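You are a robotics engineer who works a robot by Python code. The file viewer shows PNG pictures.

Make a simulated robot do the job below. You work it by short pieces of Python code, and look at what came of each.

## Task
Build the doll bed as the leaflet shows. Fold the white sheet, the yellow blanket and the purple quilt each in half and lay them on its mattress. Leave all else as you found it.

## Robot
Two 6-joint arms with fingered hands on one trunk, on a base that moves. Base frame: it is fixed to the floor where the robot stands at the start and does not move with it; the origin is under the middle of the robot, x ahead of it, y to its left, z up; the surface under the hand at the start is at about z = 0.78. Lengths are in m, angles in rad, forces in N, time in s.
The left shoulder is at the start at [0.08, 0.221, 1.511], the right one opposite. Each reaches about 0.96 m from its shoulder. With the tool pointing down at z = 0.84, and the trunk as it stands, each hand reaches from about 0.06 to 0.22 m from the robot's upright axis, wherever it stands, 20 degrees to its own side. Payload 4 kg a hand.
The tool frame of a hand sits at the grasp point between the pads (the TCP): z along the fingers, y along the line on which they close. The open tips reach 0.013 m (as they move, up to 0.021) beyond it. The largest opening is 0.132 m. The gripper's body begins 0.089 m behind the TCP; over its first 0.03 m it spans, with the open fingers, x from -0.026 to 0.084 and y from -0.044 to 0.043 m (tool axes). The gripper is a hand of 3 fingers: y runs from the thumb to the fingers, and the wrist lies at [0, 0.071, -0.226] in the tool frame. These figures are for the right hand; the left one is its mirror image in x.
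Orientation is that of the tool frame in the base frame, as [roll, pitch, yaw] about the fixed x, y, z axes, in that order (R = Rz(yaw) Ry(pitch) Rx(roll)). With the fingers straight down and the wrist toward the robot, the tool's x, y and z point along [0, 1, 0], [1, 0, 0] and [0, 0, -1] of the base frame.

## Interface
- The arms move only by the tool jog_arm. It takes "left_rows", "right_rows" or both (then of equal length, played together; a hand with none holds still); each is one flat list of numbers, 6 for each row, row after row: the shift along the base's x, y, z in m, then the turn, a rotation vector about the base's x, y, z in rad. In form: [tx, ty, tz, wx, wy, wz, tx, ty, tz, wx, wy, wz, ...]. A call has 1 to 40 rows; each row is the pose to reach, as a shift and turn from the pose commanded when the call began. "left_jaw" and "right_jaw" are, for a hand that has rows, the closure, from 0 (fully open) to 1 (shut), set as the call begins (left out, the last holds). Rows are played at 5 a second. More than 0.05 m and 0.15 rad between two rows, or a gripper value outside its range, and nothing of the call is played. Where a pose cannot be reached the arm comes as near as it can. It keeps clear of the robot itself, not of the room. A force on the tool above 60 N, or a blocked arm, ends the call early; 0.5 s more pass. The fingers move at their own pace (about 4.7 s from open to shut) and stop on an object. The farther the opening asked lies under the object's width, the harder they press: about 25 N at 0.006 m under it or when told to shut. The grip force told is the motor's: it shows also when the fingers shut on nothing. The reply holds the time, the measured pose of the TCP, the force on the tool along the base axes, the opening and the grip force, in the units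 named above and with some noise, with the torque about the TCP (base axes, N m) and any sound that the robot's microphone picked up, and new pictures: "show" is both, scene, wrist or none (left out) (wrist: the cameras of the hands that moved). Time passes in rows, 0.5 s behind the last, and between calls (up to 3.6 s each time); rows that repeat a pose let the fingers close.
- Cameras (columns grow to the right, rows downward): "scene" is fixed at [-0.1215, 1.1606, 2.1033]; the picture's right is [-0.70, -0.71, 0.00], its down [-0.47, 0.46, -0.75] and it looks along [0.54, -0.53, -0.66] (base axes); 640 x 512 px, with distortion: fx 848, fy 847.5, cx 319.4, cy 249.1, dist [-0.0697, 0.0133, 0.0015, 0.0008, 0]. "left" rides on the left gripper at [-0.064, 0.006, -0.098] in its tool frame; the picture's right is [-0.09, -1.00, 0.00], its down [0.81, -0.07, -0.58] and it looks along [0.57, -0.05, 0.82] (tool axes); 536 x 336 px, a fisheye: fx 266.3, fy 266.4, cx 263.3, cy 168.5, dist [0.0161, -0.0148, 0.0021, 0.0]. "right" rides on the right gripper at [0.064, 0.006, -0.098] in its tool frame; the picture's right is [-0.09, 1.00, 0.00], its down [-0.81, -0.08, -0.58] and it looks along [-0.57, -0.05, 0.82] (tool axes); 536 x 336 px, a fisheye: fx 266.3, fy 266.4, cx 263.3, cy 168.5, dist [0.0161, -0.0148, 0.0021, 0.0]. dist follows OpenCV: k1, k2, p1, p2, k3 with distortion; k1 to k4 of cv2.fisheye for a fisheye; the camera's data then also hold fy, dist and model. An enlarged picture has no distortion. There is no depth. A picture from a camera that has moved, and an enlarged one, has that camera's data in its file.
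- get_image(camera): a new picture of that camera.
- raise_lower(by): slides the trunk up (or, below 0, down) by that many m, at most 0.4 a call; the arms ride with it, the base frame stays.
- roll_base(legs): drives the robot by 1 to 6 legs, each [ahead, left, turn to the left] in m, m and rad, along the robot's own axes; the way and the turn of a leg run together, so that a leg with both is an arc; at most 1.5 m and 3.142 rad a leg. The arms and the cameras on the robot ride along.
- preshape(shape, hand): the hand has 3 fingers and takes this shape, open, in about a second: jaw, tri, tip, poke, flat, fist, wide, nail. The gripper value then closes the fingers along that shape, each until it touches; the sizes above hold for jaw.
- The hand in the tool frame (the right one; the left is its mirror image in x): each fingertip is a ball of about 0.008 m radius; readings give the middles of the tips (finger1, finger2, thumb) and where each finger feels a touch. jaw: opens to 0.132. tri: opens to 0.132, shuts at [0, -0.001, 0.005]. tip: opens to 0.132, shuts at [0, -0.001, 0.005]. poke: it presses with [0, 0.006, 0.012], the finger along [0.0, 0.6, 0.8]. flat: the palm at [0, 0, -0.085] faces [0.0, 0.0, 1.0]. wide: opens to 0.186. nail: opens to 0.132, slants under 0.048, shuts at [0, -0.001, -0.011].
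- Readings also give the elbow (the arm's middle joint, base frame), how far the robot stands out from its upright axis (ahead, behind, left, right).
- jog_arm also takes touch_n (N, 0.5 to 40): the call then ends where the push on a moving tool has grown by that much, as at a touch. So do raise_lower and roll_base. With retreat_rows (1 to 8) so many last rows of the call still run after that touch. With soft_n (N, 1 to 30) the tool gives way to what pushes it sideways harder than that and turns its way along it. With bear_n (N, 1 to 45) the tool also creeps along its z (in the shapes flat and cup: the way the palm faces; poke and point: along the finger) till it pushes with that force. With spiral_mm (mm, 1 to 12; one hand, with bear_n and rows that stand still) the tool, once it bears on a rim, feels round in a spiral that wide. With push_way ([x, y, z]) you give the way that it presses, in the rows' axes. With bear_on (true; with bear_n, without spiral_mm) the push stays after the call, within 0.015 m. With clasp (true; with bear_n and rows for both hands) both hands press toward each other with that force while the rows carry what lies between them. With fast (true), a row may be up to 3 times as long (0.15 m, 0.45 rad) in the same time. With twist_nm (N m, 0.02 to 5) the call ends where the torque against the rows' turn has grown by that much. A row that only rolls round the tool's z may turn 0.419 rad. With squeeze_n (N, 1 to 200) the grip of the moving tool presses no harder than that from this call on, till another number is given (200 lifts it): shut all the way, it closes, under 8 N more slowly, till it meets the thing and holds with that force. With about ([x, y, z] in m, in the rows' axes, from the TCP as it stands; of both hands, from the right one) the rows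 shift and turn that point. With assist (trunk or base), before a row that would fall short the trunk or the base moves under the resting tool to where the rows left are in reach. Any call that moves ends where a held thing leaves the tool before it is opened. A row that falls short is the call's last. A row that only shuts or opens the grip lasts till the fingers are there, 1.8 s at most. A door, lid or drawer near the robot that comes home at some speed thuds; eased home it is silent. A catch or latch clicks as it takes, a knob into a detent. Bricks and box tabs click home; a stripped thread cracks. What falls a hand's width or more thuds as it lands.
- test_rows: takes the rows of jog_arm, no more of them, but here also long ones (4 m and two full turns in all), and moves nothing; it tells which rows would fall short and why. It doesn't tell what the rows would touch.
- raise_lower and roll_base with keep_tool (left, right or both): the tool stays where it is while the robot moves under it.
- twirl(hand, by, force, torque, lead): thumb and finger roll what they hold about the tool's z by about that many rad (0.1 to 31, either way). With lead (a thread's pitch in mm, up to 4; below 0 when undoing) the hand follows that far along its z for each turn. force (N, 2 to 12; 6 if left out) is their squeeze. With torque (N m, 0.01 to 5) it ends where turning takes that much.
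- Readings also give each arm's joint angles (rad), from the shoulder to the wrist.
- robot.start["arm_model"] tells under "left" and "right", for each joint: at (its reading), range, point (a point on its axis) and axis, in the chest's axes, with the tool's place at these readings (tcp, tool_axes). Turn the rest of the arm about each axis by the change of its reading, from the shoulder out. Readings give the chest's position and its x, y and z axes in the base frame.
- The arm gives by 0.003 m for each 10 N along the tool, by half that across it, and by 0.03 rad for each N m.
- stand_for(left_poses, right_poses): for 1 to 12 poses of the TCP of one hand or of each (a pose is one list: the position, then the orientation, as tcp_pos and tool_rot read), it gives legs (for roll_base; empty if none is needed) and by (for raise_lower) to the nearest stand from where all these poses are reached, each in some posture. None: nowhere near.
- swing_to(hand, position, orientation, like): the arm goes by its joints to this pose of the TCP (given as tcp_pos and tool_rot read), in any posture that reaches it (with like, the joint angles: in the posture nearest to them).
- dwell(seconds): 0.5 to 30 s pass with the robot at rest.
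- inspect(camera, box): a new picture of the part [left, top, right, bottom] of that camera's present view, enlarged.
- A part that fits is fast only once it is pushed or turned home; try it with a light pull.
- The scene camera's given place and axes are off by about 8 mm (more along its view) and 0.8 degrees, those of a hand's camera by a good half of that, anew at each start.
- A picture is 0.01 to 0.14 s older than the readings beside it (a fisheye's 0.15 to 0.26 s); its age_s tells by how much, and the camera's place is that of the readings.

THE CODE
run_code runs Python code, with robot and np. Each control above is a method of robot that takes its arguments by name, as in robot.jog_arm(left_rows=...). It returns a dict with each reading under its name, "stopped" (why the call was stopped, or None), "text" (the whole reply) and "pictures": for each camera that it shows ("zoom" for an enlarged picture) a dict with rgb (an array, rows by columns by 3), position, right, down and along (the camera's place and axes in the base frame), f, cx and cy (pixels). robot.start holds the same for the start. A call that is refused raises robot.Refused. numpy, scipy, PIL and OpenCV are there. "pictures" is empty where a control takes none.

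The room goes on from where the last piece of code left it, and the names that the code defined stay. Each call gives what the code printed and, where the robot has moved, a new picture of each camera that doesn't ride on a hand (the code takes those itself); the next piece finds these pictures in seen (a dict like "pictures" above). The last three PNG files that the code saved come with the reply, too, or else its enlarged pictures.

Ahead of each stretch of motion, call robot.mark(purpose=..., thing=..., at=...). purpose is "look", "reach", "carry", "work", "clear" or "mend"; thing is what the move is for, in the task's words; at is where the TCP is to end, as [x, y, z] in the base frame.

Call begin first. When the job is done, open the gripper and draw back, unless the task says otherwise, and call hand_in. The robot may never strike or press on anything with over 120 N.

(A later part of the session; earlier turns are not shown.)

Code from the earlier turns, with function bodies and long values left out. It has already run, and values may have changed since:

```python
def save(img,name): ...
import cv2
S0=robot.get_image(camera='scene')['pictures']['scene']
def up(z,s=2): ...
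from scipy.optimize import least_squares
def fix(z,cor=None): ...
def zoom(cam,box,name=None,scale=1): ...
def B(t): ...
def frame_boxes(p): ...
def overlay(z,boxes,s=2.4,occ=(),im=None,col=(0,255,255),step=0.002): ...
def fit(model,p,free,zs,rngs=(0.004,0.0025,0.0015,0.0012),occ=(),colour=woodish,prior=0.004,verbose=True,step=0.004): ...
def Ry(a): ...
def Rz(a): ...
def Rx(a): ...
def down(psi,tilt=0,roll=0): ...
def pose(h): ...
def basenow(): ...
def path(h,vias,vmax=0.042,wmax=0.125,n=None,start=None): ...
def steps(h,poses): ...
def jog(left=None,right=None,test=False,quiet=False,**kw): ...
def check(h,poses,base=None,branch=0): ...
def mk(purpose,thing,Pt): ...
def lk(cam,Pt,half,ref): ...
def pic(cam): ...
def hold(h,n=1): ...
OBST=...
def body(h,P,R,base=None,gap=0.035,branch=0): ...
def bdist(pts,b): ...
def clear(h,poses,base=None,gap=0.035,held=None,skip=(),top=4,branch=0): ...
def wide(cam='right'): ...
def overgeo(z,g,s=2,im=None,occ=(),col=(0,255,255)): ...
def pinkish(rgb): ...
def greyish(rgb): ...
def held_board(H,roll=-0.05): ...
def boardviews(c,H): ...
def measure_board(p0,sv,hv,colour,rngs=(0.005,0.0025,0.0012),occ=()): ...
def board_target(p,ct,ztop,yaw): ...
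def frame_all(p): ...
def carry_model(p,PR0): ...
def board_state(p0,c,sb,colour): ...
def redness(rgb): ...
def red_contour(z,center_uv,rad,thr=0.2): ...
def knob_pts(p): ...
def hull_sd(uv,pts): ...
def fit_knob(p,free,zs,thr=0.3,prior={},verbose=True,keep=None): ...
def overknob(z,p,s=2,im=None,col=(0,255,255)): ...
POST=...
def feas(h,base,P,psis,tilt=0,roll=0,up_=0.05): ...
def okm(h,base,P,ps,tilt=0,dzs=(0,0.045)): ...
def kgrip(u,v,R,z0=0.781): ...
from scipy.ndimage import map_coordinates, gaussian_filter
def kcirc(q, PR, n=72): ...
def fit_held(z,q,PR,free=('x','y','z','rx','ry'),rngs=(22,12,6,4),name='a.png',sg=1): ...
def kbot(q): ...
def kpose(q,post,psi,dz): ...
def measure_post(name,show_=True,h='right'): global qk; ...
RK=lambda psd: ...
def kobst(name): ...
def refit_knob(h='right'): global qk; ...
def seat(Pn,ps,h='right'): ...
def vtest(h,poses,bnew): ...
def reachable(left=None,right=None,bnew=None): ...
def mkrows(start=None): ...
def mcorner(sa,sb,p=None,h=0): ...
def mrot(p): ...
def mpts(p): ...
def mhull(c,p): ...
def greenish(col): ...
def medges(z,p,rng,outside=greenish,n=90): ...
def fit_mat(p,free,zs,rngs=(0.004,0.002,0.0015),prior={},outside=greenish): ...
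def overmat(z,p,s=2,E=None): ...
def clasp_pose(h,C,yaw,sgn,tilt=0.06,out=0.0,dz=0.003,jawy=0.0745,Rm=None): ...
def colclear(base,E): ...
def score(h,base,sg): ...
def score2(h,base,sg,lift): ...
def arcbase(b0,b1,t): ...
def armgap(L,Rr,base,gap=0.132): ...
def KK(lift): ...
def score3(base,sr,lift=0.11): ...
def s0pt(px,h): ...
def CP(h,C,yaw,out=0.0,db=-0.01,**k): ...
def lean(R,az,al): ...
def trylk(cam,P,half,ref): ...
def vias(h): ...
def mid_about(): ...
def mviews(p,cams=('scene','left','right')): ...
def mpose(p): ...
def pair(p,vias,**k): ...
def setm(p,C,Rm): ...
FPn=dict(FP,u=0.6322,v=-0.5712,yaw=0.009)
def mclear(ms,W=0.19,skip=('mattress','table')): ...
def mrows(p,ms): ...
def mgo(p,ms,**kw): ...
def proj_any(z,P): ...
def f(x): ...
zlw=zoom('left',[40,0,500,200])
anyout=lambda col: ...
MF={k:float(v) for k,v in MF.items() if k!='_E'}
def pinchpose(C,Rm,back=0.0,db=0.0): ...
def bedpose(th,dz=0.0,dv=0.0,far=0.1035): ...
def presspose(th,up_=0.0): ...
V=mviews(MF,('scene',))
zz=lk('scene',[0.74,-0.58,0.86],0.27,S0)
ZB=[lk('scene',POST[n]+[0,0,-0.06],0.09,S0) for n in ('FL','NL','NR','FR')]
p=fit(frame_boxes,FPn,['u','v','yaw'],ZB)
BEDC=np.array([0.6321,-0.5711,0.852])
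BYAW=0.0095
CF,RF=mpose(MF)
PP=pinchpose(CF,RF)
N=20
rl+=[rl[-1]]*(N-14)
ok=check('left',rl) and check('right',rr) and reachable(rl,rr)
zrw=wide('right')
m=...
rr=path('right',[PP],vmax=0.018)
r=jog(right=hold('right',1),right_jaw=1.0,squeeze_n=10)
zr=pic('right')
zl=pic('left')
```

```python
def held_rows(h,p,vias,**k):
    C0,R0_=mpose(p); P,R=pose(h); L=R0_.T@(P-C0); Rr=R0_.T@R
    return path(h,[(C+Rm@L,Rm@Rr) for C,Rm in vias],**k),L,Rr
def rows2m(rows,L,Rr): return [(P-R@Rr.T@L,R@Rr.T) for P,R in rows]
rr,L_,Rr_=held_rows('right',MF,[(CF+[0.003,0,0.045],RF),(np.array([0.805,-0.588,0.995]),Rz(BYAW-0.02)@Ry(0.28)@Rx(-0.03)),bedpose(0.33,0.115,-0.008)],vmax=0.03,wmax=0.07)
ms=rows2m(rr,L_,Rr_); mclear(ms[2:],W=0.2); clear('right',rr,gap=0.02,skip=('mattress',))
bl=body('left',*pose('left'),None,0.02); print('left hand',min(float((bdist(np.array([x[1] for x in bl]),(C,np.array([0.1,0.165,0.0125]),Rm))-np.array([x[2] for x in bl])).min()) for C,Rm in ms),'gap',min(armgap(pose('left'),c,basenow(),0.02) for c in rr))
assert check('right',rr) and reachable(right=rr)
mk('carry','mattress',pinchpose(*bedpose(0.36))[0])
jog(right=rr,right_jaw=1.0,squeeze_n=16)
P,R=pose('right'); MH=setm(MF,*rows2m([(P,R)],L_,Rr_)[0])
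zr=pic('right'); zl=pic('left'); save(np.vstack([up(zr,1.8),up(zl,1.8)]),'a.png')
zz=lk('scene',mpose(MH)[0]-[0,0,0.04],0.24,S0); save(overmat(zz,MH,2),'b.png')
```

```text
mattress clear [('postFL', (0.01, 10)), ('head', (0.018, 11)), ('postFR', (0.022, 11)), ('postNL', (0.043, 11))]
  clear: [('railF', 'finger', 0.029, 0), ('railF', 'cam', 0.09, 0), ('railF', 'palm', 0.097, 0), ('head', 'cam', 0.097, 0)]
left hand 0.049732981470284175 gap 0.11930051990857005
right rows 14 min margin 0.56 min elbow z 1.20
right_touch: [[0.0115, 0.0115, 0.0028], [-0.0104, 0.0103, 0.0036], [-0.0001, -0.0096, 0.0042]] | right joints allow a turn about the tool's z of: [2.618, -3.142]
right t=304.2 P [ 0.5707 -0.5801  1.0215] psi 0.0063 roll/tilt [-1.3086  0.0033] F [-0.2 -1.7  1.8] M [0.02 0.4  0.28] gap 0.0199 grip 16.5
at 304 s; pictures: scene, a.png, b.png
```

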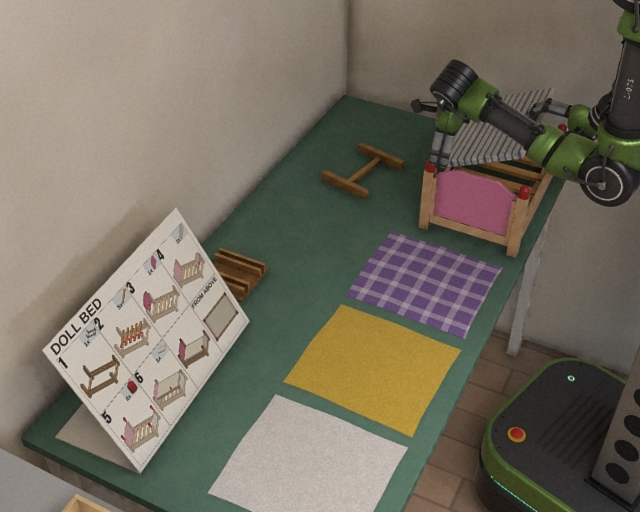

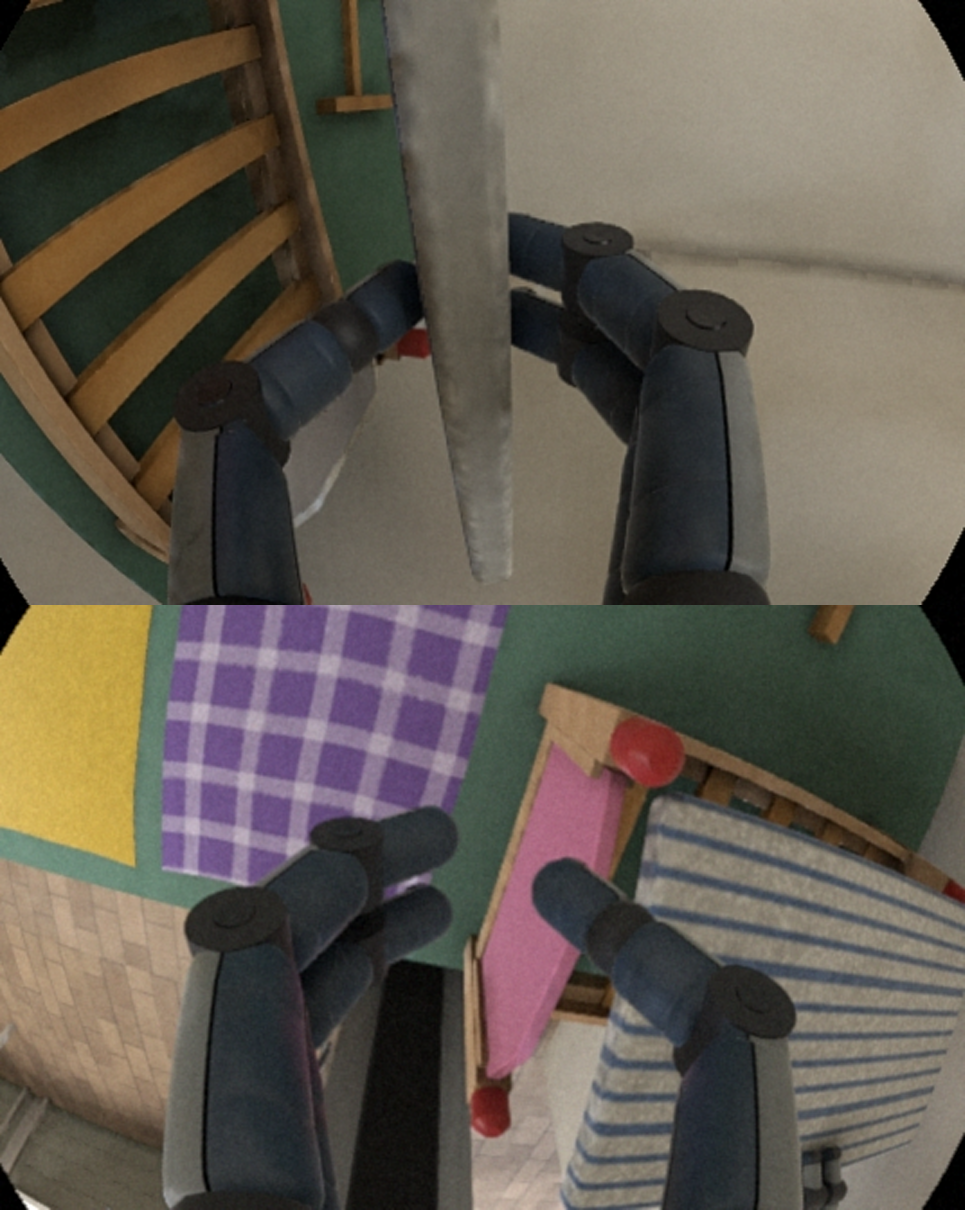

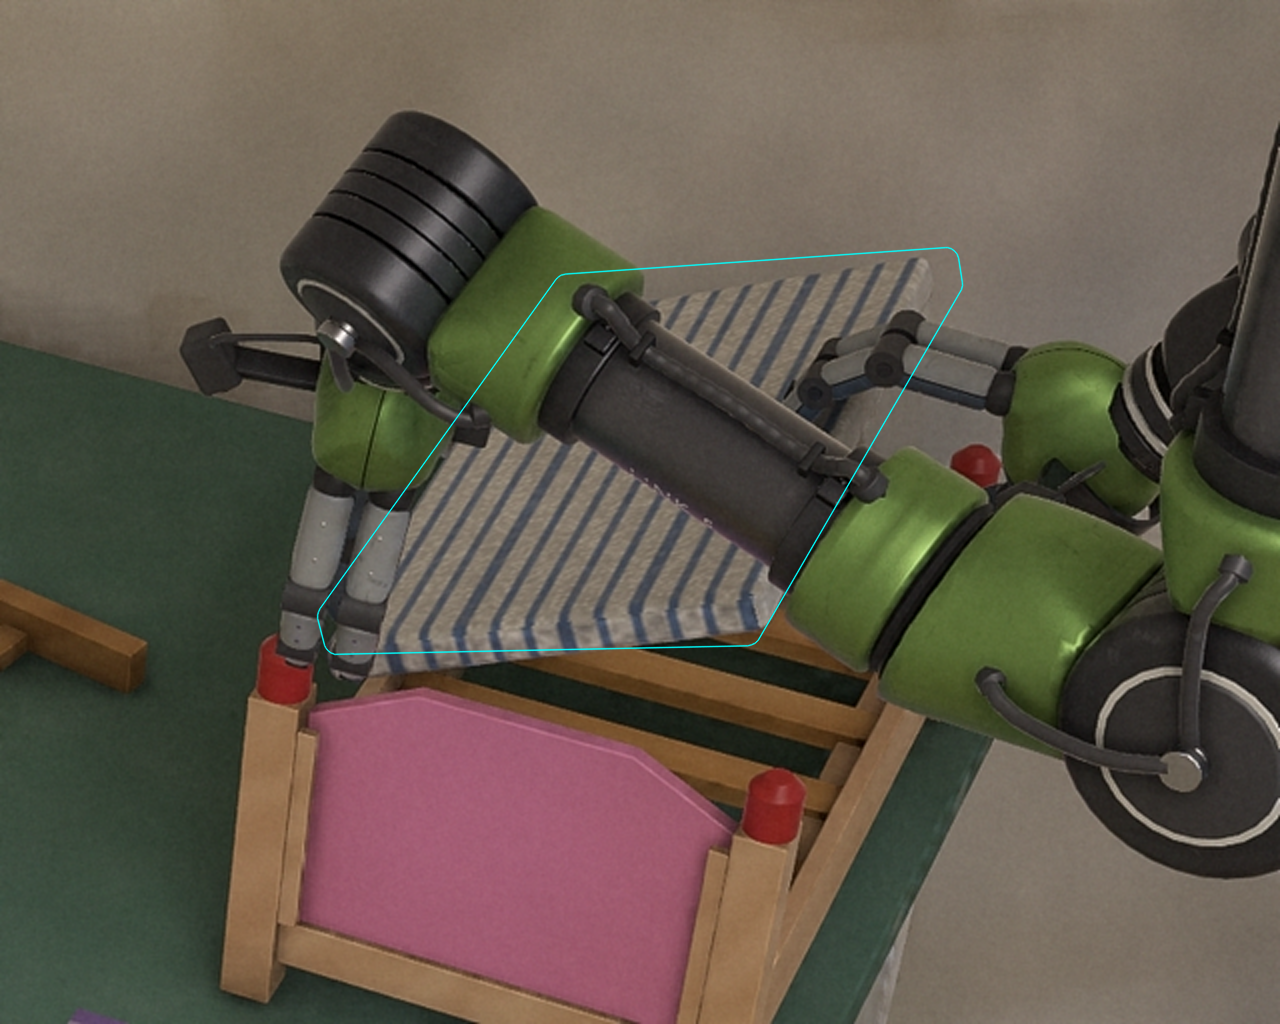

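```python
def fit_pts(p,obs):
    def f(x):
        q=dict(p,u=x[0],v=x[1],z=x[2],yaw=x[3],ry=x[4],rx=x[5]); C,Rm=mpose(q)
        return np.concatenate([proj_any(z,B(C+Rm@np.array(L)))[0]-((np.array(px)+0.5)/s-0.5) for z,s,px,L in obs]+[(x[:3]-np.array([p['u'],p['v'],p['z']]))*50])
    s=least_squares(f,[p[k] for k in('u','v','z','yaw','ry','rx')]); print(np.round(s.x,4),np.round(s.fun,1))
    return dict(p,**dict(zip(('u','v','z','yaw','ry','rx'),s.x)))
P,R=pose('right')
m=fit_pts(dict(MH,H=0.0205),[(zz,2,(919,261),(-0.098,-0.163,0.008)),(zz,2,(760,626),(-0.098,0.163,-0.008)),(zl,1.8,(657,194),(0.098,0.163,0.008)),(zl,1.8,(914,541),(-0.098,-0.163,0.008)),(zr,1.8,(492,582),(-0.098,-0.163,0.0))])
def allviews(m):
    V=mviews(m); zz=lk('scene',mpose(m)[0]-[0,0,0.02],0.22,S0); zrw=wide('right'); zlw=zoom('left',[250,60,536,336])
    return V['scene']+V['left']+V['right']+[zz,zrw,zlw]
def medges2(z,p,rng,outside=None,n=90):
    """either polarity; the inside must look like the mattress"""
    c=fix(z); V,d=mhull(c,p); img=z['rgb'].astype(float); G=np.stack([gaussian_filter(img[...,k],1.0) for k in range(3)],-1); Hh,W=img.shape[:2]
    V2=np.roll(V,-1,0); d2=np.roll(d,-1); out=[]; ctr=V.mean(0)
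    for a,b_,da,db in zip(V,V2,d,d2):
        L=np.linalg.norm(b_-a)
        if L<1e-6: continue
        nn=np.array([b_[1]-a[1],a[0]-b_[0]])/L
        if (a-ctr)@nn<0: nn=-nn
        m_=int(min(400,max(1,L//9)))
        for t in (np.arange(m_)+0.5)/m_:
            x=a+(b_-a)*t; dep=1/((1-t)/da+t/db); rp=max(3,rng*c['f']/dep); s=np.arange(-rp-3,rp+3.01,0.5); pts=x+s[:,None]*nn
            if pts.min()<3 or pts[:,0].max()>W-4 or pts[:,1].max()>Hh-4: continue
            prof=np.stack([map_coordinates(G[...,k],[pts[:,1],pts[:,0]],order=1) for k in range(3)],-1)
            g=np.linalg.norm(prof[:-4]-prof[4:],axis=1); pk=[k for k in range(2,len(g)-2) if g[k]>=g[k-1] and g[k]>=g[k+1] and g[k]>max(5,0.35*g.max())]
            if not pk: continue
            k=pk[-1]; ci=prof[max(k-6,0)]
            if ci[0]>1.35*ci[2]+6 or ci[0]>1.25*ci[1] or ci[1]>1.15*ci[0]+3 and ci[1]>ci[2]: continue
            out.append((*pts[k+2],dep))
    return np.array(out).reshape(-1,3)
medges=medges2
ZS_=allviews(m)
m=fit_mat(m,['u','v','z','yaw','ry','rx','H'],ZS_,rngs=(0.004,0.0025,0.0015))
for i,nm in ((-3,'a.png'),(-2,'b.png'),(-1,'c.png')): save(overmat(ZS_[i],m,2,m['_E'][i]),nm)
```

```text
[ 0.6426 -0.5735  0.9842  0.0726  0.4856  0.0487] [ 1.4 -1.7  0.8 -0.3 -0.3 -1.1 -2.5 -1.8  0.1 -1.   0.   0.3 -0.6]
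n [19, 40, 18, 36, 33, 72, 70, 30, 9, 66, 72, 55, 95] med 1.44 {'u': 0.6435, 'v': -0.5736, 'z': 0.9865, 'yaw': 0.0735, 'ry': 0.464, 'rx': 0.0434, 'H': 0.0193}
at 304 s; pictures: a.png, b.png, c.png
```

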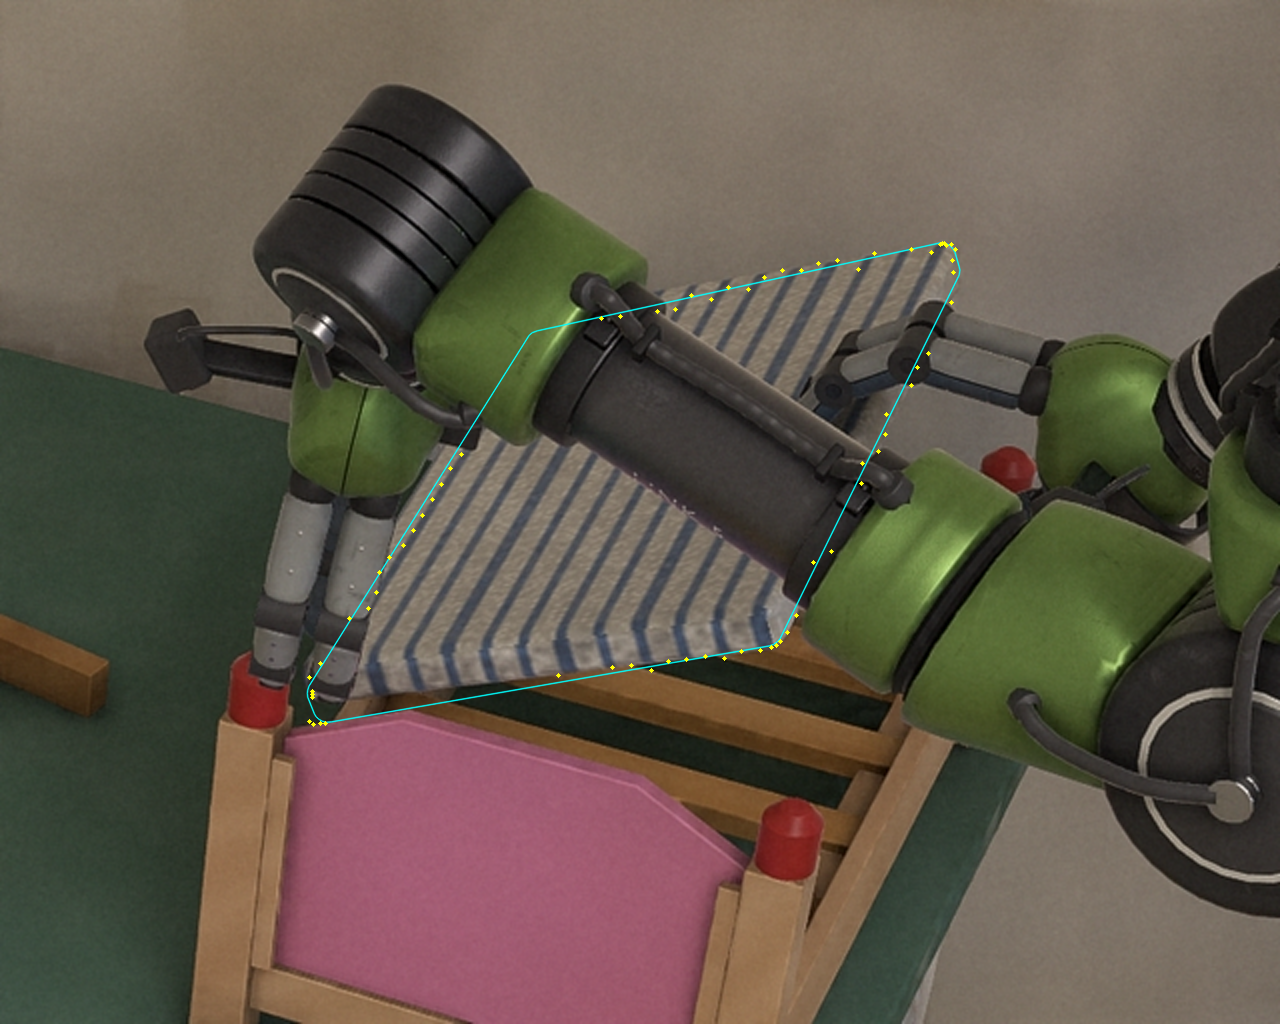

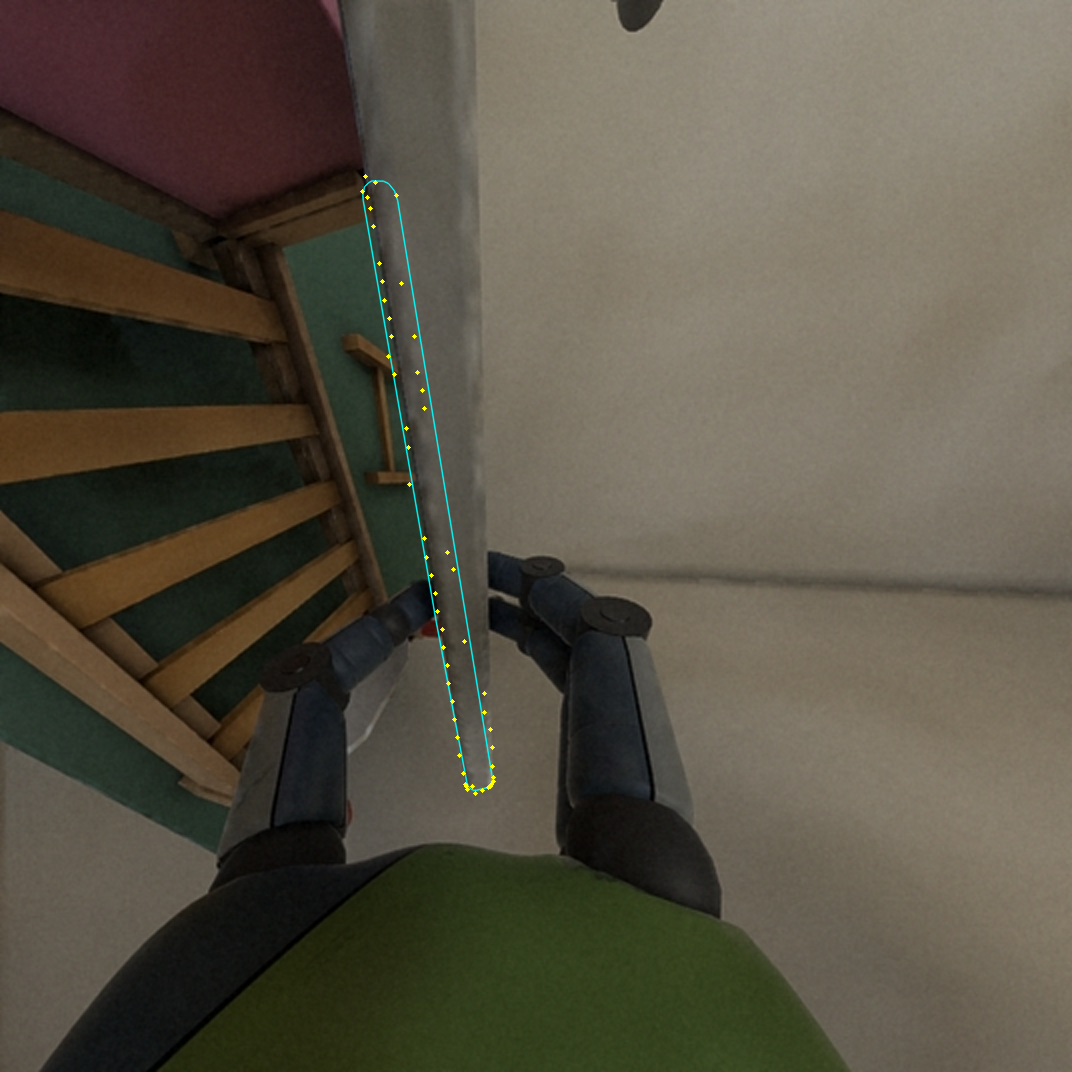

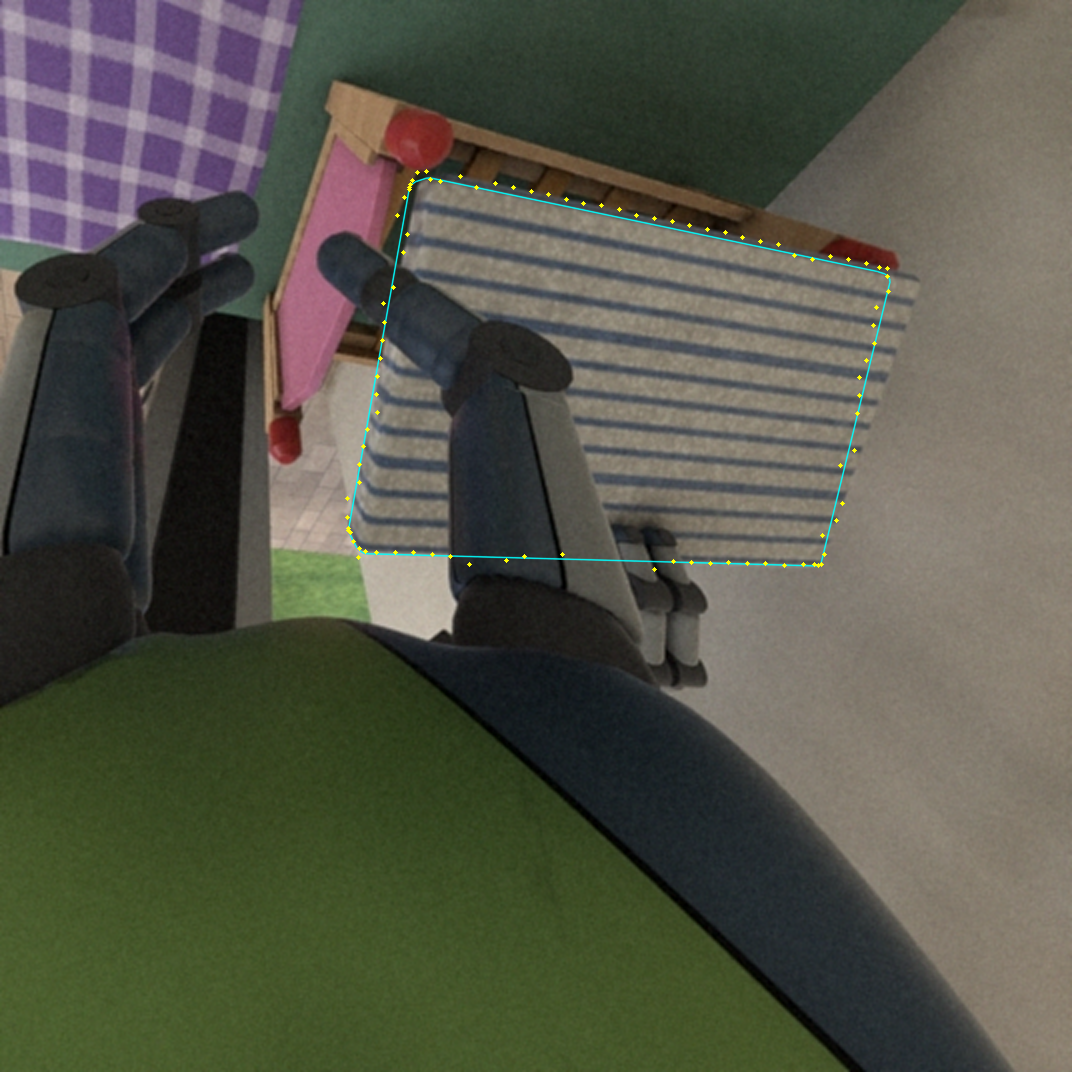

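```python
zs_,zrw,zlw=ZS_[-3:]
m=fit_pts(dict(MH,H=0.0205),[(zs_,2,(943,246),(-0.098,-0.163,0.008)),(zs_,2,(776,645),(-0.098,0.163,-0.008)),(zlw,2,(917,281),(0.098,-0.163,0.008)),(zlw,2,(823,565),(-0.098,-0.163,0.008)),(zlw,2,(362,549),(-0.098,0.163,0.008)),(zlw,2,(428,183),(0.098,0.163,0.008)),(zrw,2,(480,791),(-0.098,-0.164,0.0))])
m=fit_mat(m,['u','v','z','yaw','ry','rx','H'],[ZS_[i] for i in range(len(ZS_)) if ZS_[i]['cam']!='right'],rngs=(0.003,0.002,0.0015))
save(overmat(zs_,m,2,m['_E'][-2]),'a.png'); save(overmat(zlw,m,2,m['_E'][-1]),'b.png')
C,Rm=mpose(m); P,R=pose('right'); print('in tool: centre',np.round(R.T@(C-P),4),'grip point in mattress',np.round(Rm.T@(P+R@[0,0,0.0045]-C),4))
for a,b_ in ((1,1),(1,-1),(-1,1),(-1,-1)): print(a,b_,'bottom',np.round(C+Rm@[a*0.1,b_*0.165,-0.0125],3))
mclear([(C,Rm)],W=0.2)
```

```text
[ 0.6452 -0.5738  0.9893  0.0778  0.4202  0.0378] [ 2.1 -2.9  2.   1.3 -0.9 -3.  -1.1 -0.  -1.7  1.2  2.3 -2.4  0.3 -2.3  0.1  0.3 -0.4]
n [46, 49, 31, 42, 56, 73, 58, 31, 93, 102] med 0.72 {'u': 0.6457, 'v': -0.5736, 'z': 0.9901, 'yaw': 0.0691, 'ry': 0.4063, 'rx': 0.0465, 'H': 0.0221}
in tool: centre [ 0.0057 -0.0109  0.0807] grip point in mattress [-0.0771 -0.0015 -0.0002]
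1 1 bottom [ 0.724 -0.402  0.946]
1 -1 bottom [ 0.741 -0.732  0.932]
-1 1 bottom [ 0.541 -0.415  1.025]
-1 -1 bottom [ 0.557 -0.744  1.011]
  mattress clear [('postFL', (-0.0, 0)), ('postFR', (0.006, 0)), ('head', (0.007, 0)), ('foot', (0.028, 0))]
at 304 s; pictures: a.png, b.png
```

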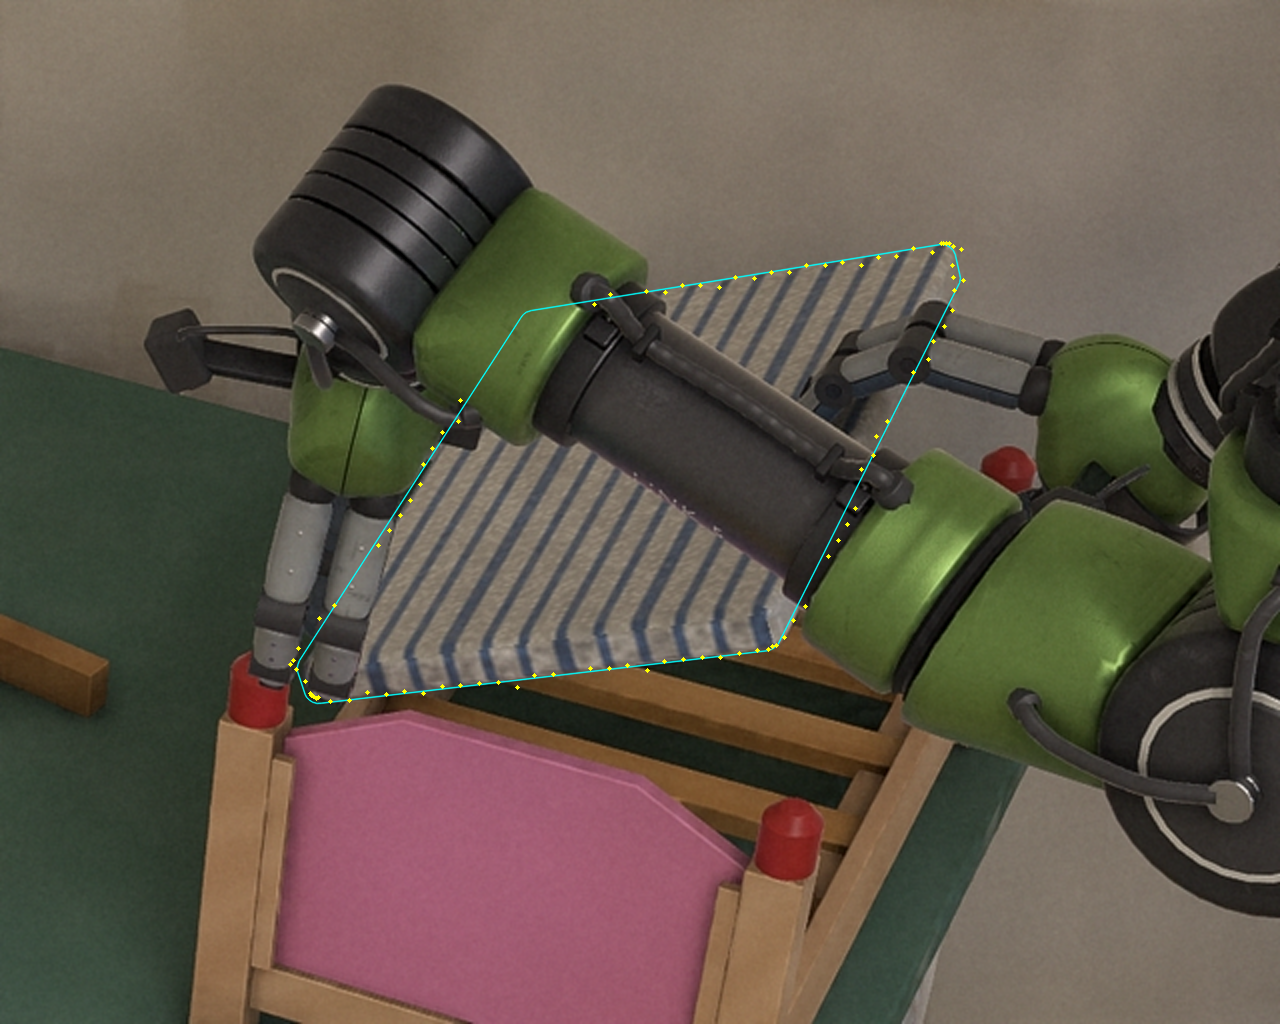

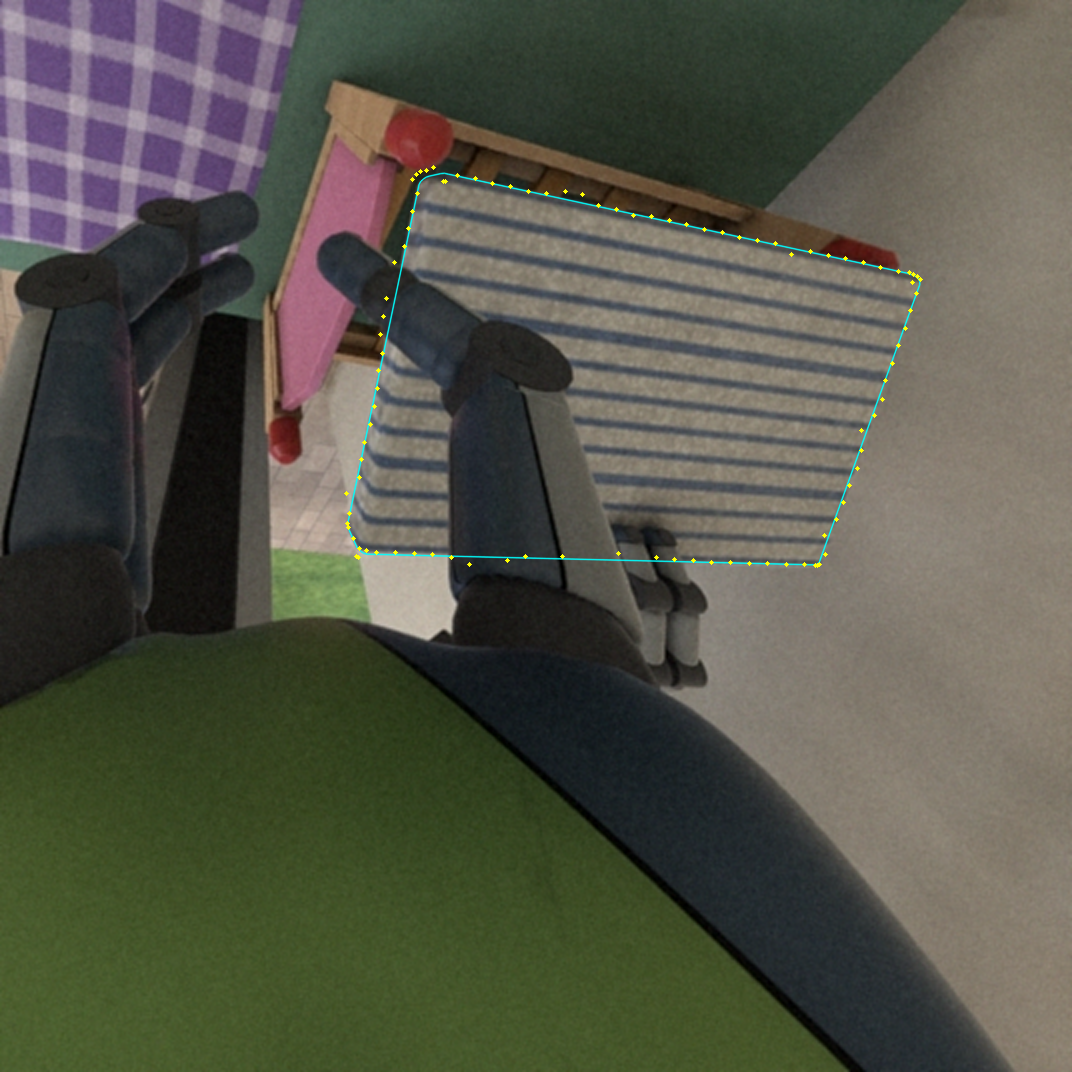

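```python
MH={k:float(v) for k,v in m.items() if k!='_E'}
rr,L_,Rr_=held_rows('right',MH,[bedpose(0.40,0.094,0,0.096),bedpose(0.39,0.05,0,0.096),bedpose(0.385,0.01,0,0.097)],vmax=0.02,wmax=0.035)
ms=rows2m(rr,L_,Rr_); mclear(ms[2:],W=0.2); clear('right',rr,gap=0.02,skip=('mattress',))
assert check('right',rr) and reachable(right=rr)
jog(right=rr)
P,R=pose('right'); MH=setm(MH,*rows2m([(P,R)],L_,Rr_)[0])
zl=pic('left'); zs_=lk('scene',mpose(MH)[0],0.22,S0); zlw=zoom('left',[250,30,536,316]); zrw=wide('right')
save(overmat(zs_,MH,2),'a.png'); save(overmat(zlw,MH,2),'b.png'); save(up(zrw,2),'c.png')
```

```text
mattress clear [('postFL', (0.002, 0)), ('postFR', (0.002, 2)), ('postNR', (0.005, 6)), ('postNL', (0.006, 4))]
  clear: [('railN', 'finger', 0.026, 8), ('railN', 'palm', 0.083, 8), ('postNL', 'cam', 0.083, 8), ('railN', 'cam', 0.088, 8)]
right rows 9 min margin 0.56 min elbow z 1.23
right_touch: [[0.0113, 0.0101, 0.0038], [-0.0106, 0.0106, 0.0035], [0.0006, -0.0097, 0.0035]] | right joints allow a turn about the tool's z of: [0.349, -3.316]
right t=306.6 P [ 0.5615 -0.5728  0.9264] psi 0.1462 roll/tilt [-1.3246 -0.1565] F [-0.8 -2.2  1.9] M [0.05 0.38 0.35] gap 0.0196 grip 16.4
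at 307 s; pictures: scene, a.png, b.png, c.png
```

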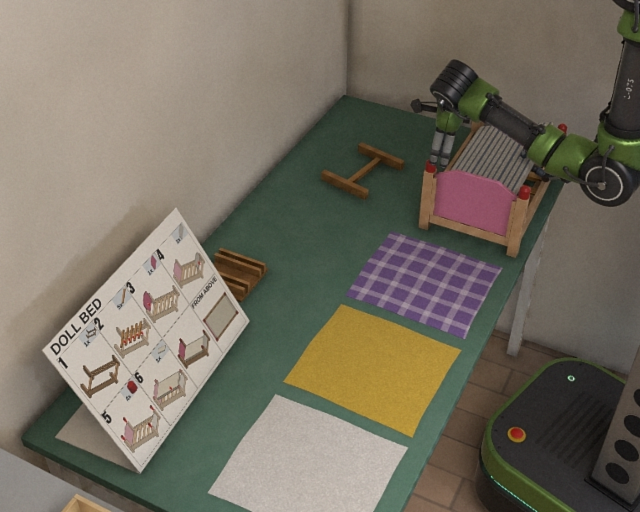

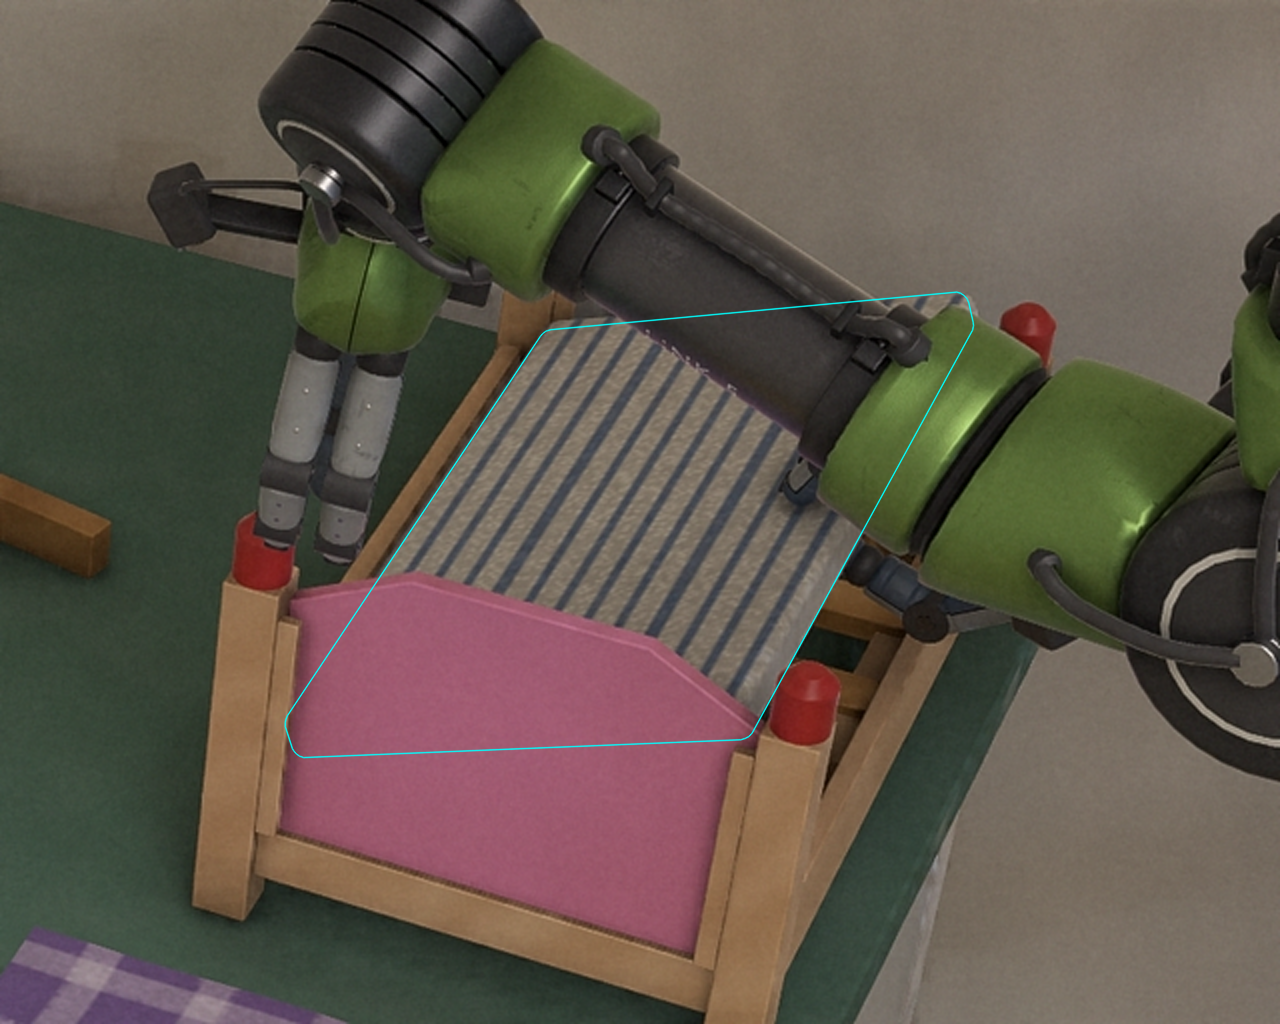

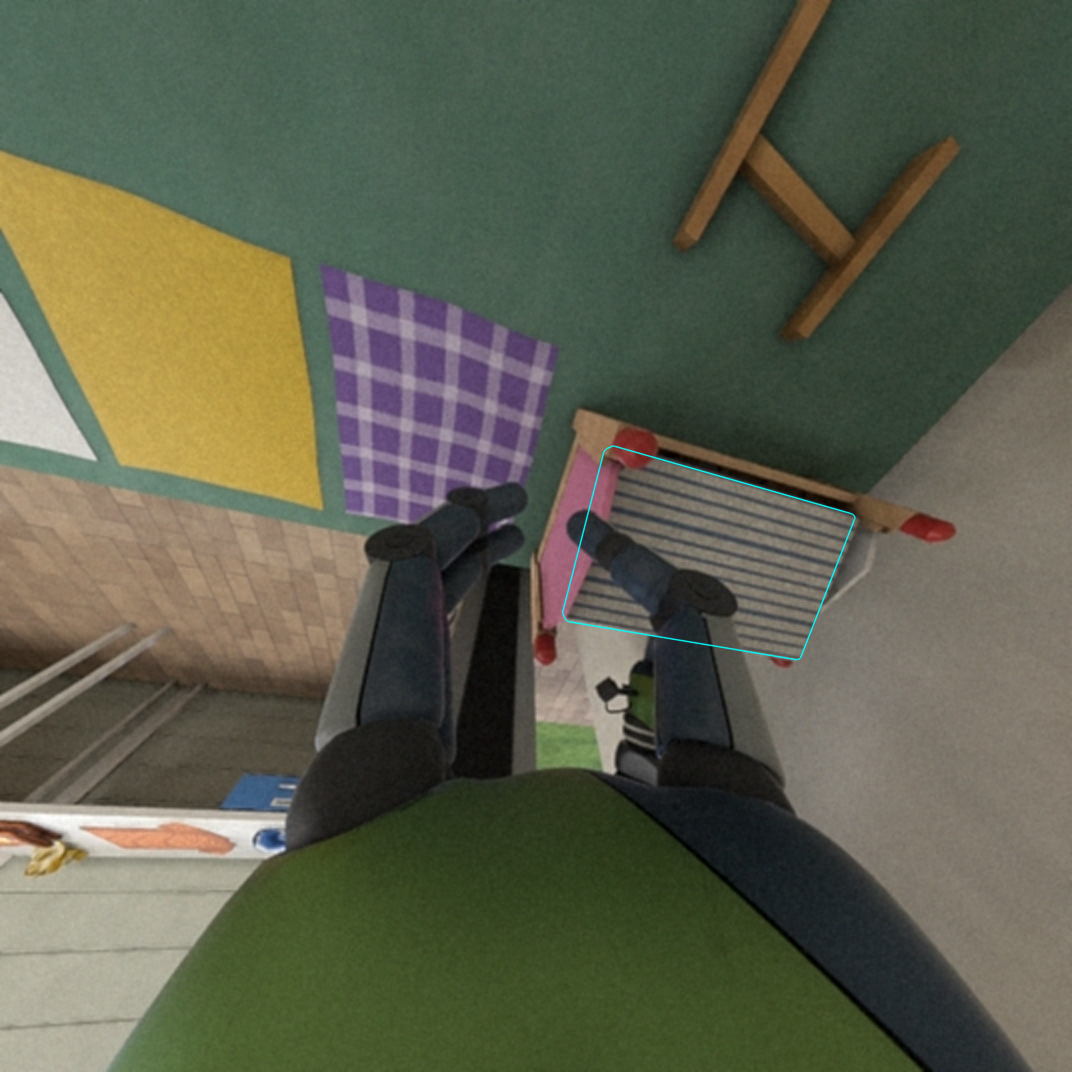

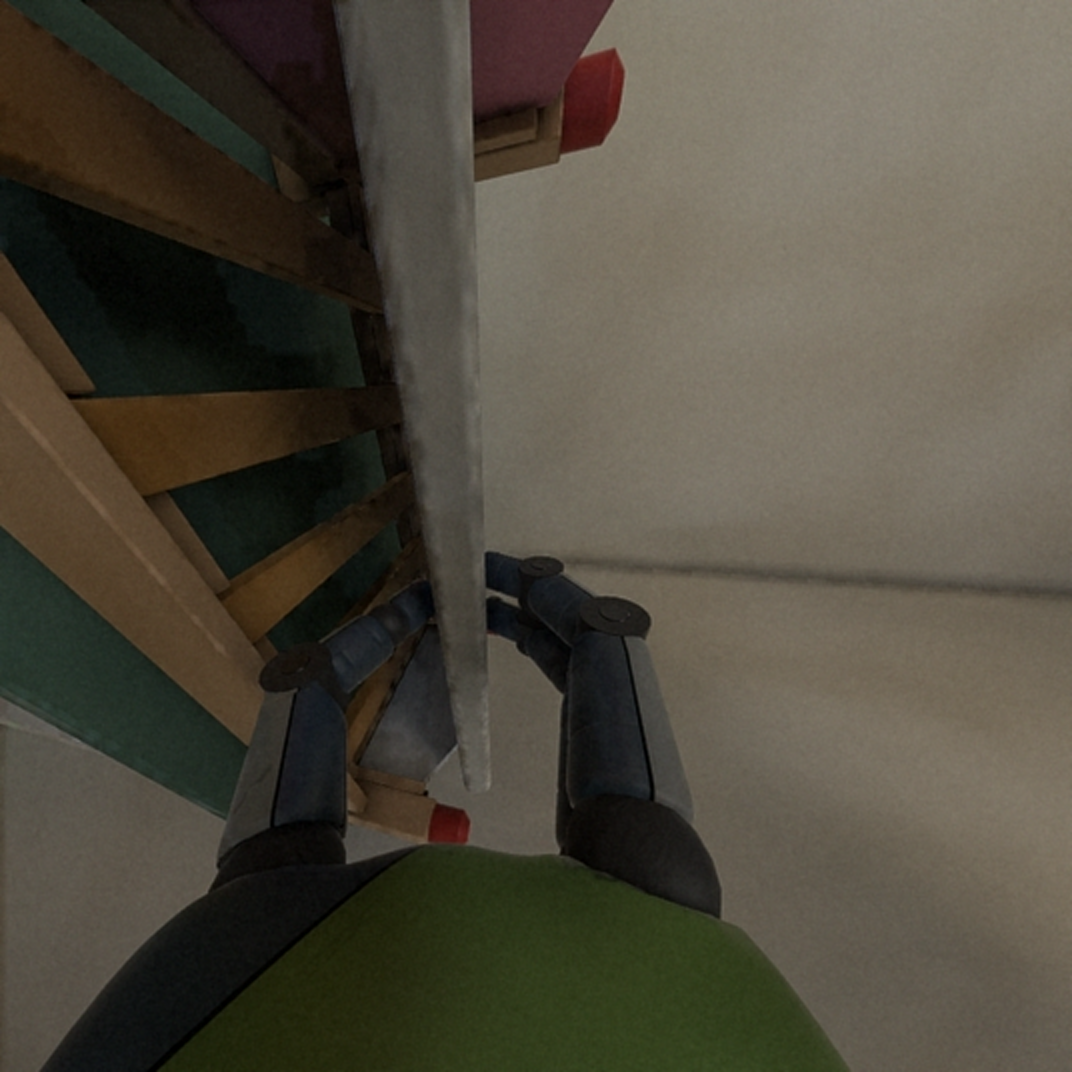

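```python
zl2=[lk('left',mpose(MH)[0]+mrot(MH)@[a*0.1,b_*0.14,0.01],0.06,zl) for a,b_ in ((1,-1),(-1,-1),(-1,1),(1,0))]
zs2=[lk('scene',mpose(MH)[0]+mrot(MH)@[a*0.1,b_*0.165,0.01],0.05,S0) for a,b_ in ((1,-1),(-1,-1),(-1,0.7),(1,0))]
m=fit_mat(MH,['u','v','z','yaw','ry','rx'],zl2+zs2,rngs=(0.003,0.002,0.0015))
save(np.vstack([np.hstack([cv2.resize(overmat(z,m,1.2,e),(450,450)) for z,e in zip(zl2,m['_E'][:4])]),np.hstack([cv2.resize(overmat(z,m,1.2,e),(450,360)) for z,e in zip(zs2,m['_E'][4:])])]),'a.png')
C,Rm=mpose(m); P,R=pose('right'); print('grip point in mattress',np.round(Rm.T@(P+R@[0,0,0.0045]-C),4))
for a,b_ in ((1,1),(1,-1),(-1,1),(-1,-1)): print(a,b_,'bottom in bed frame',np.round(Rz(-BYAW)@(C+Rm@[a*0.1,b_*0.165,-0.0125]-[BEDC[0],BEDC[1],0.8395]),4))
```

```text
n [59, 45, 46, 60, 52, 39, 45, 51] med 0.71 {'u': 0.6376, 'v': -0.5797, 'z': 0.8959, 'yaw': 0.0049, 'ry': 0.3599, 'rx': 0.0086}
grip point in mattress [-0.0775  0.0071  0.0022]
1 1 bottom in bed frame [0.0959 0.156  0.0108]
1 -1 bottom in bed frame [ 0.0934 -0.1739  0.0081]
-1 1 bottom in bed frame [-0.0913  0.1569  0.0812]
-1 -1 bottom in bed frame [-0.0938 -0.1731  0.0786]
at 307 s; pictures: a.png
```

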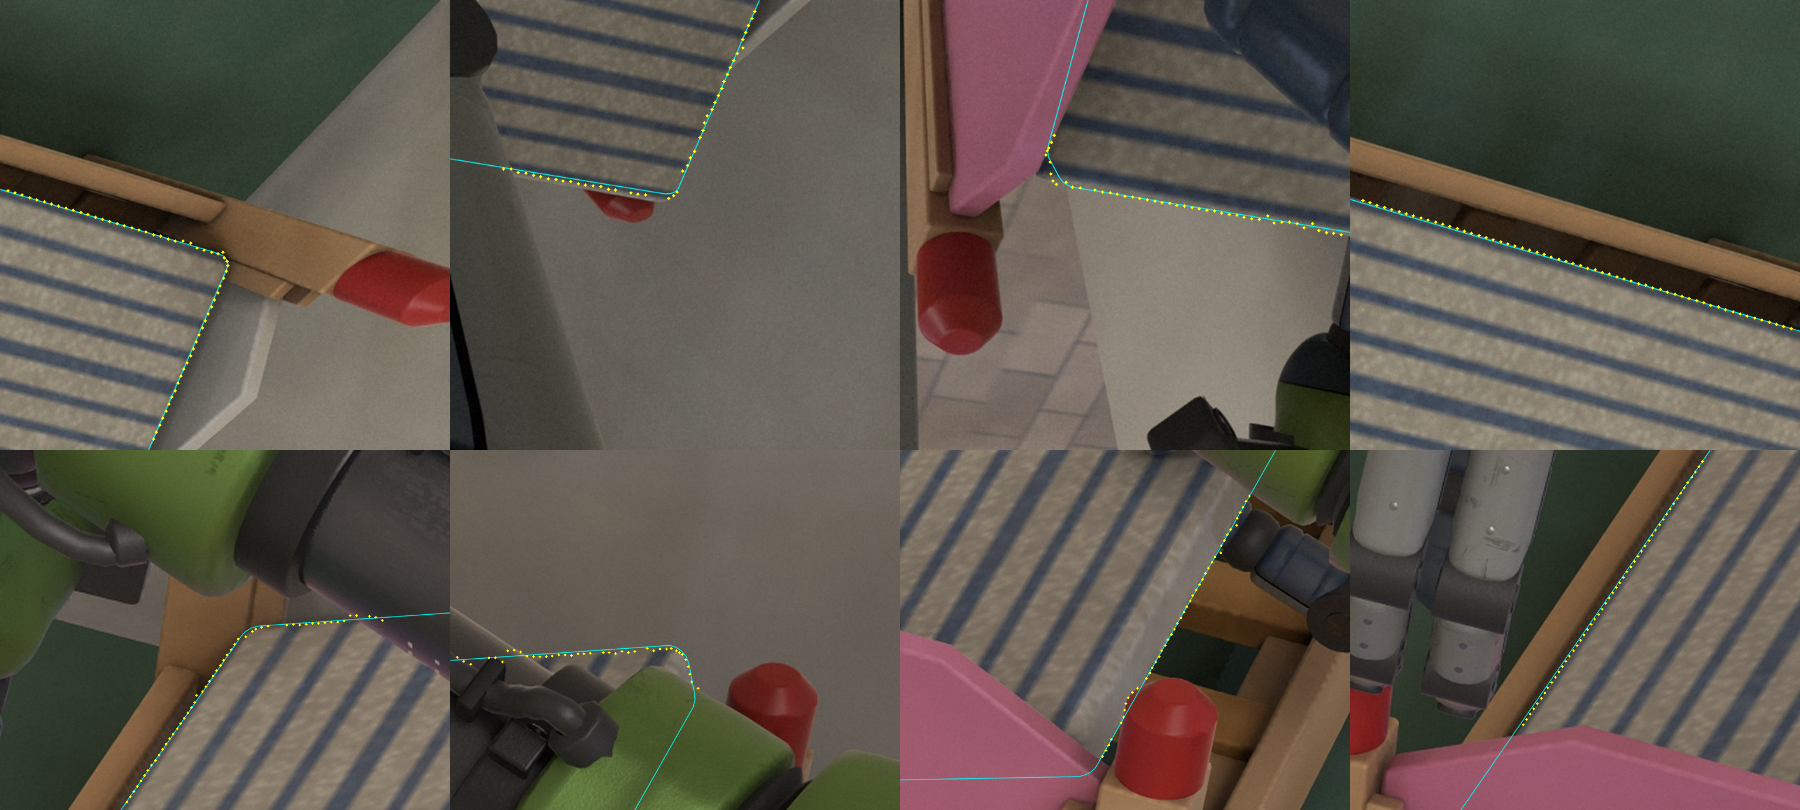

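```python
def fit_grip(p,zs,g,rngs=(0.003,0.002,0.0015)):
    P,R=pose('right'); G=P+R@[0,0,0.0045]; cs=[fix(z) for z in zs]; p=dict(p)
    def mk_(x):
        q=dict(p,yaw=x[0],ry=x[1],rx=x[2],H=x[6]); C=G-mrot(q)@x[3:6]; q.update(u=C[0],v=C[1],z=C[2]); return q
    x=np.r_[p['yaw'],p['ry'],p['rx'],g,p['H']]; x0=x.copy()
    for rng in rngs:
        E=[medges(z,mk_(x),rng) for z in zs]
        def f(x):
            q=mk_(x); return np.concatenate([hull_sd(mhull(c,q)[0],e[:,:2])/np.hypot(0.5,0.0005*c['f']/e[:,2])/3 for c,e in zip(cs,E) if len(e)]+[(x-x0)/[0.05,0.05,0.05,0.002,0.0007,0.0005,0.002]])
        s=least_squares(f,x,loss='soft_l1',f_scale=0.4,x_scale=[0.005]*3+[0.001]*4,max_nfev=25); x=s.x
    q=mk_(x); print(np.round(x,4),'med %.2f'%(3*np.median(np.abs(s.fun)))); q['_E']=E; return q
m=fit_grip(MH,zl2+zs2,[-0.0771,-0.0015,0.0])
save(np.vstack([np.hstack([cv2.resize(overmat(z,m,1.2,e),(450,450)) for z,e in zip(zl2,m['_E'][:4])]),np.hstack([cv2.resize(overmat(z,m,1.2,e),(450,360)) for z,e in zip(zs2,m['_E'][4:])])]),'a.png')
C,Rm=mpose(m)
for a,b_ in ((1,1),(1,-1),(-1,1),(-1,-1)): print(a,b_,'bottom in bed frame',np.round(Rz(-BYAW)@(C+Rm@[a*0.1,b_*0.165,-0.0125]-[BEDC[0],BEDC[1],0.8395]),4))
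zr=pic('right'); zq=lk('right',C+Rm@[-0.1,-0.165,0],0.06,zr); im=overmat(zq,m,2); save(im,'b.png')
```

```text
[-0.0048  0.3763 -0.0064 -0.0774 -0.0009  0.0006  0.025 ] med 0.99
1 1 bottom in bed frame [0.0958 0.1623 0.0075]
1 -1 bottom in bed frame [ 0.0919 -0.1677  0.0095]
-1 1 bottom in bed frame [-0.0901  0.1649  0.081 ]
-1 -1 bottom in bed frame [-0.0941 -0.165   0.083 ]
at 307 s; pictures: a.png, b.png
```

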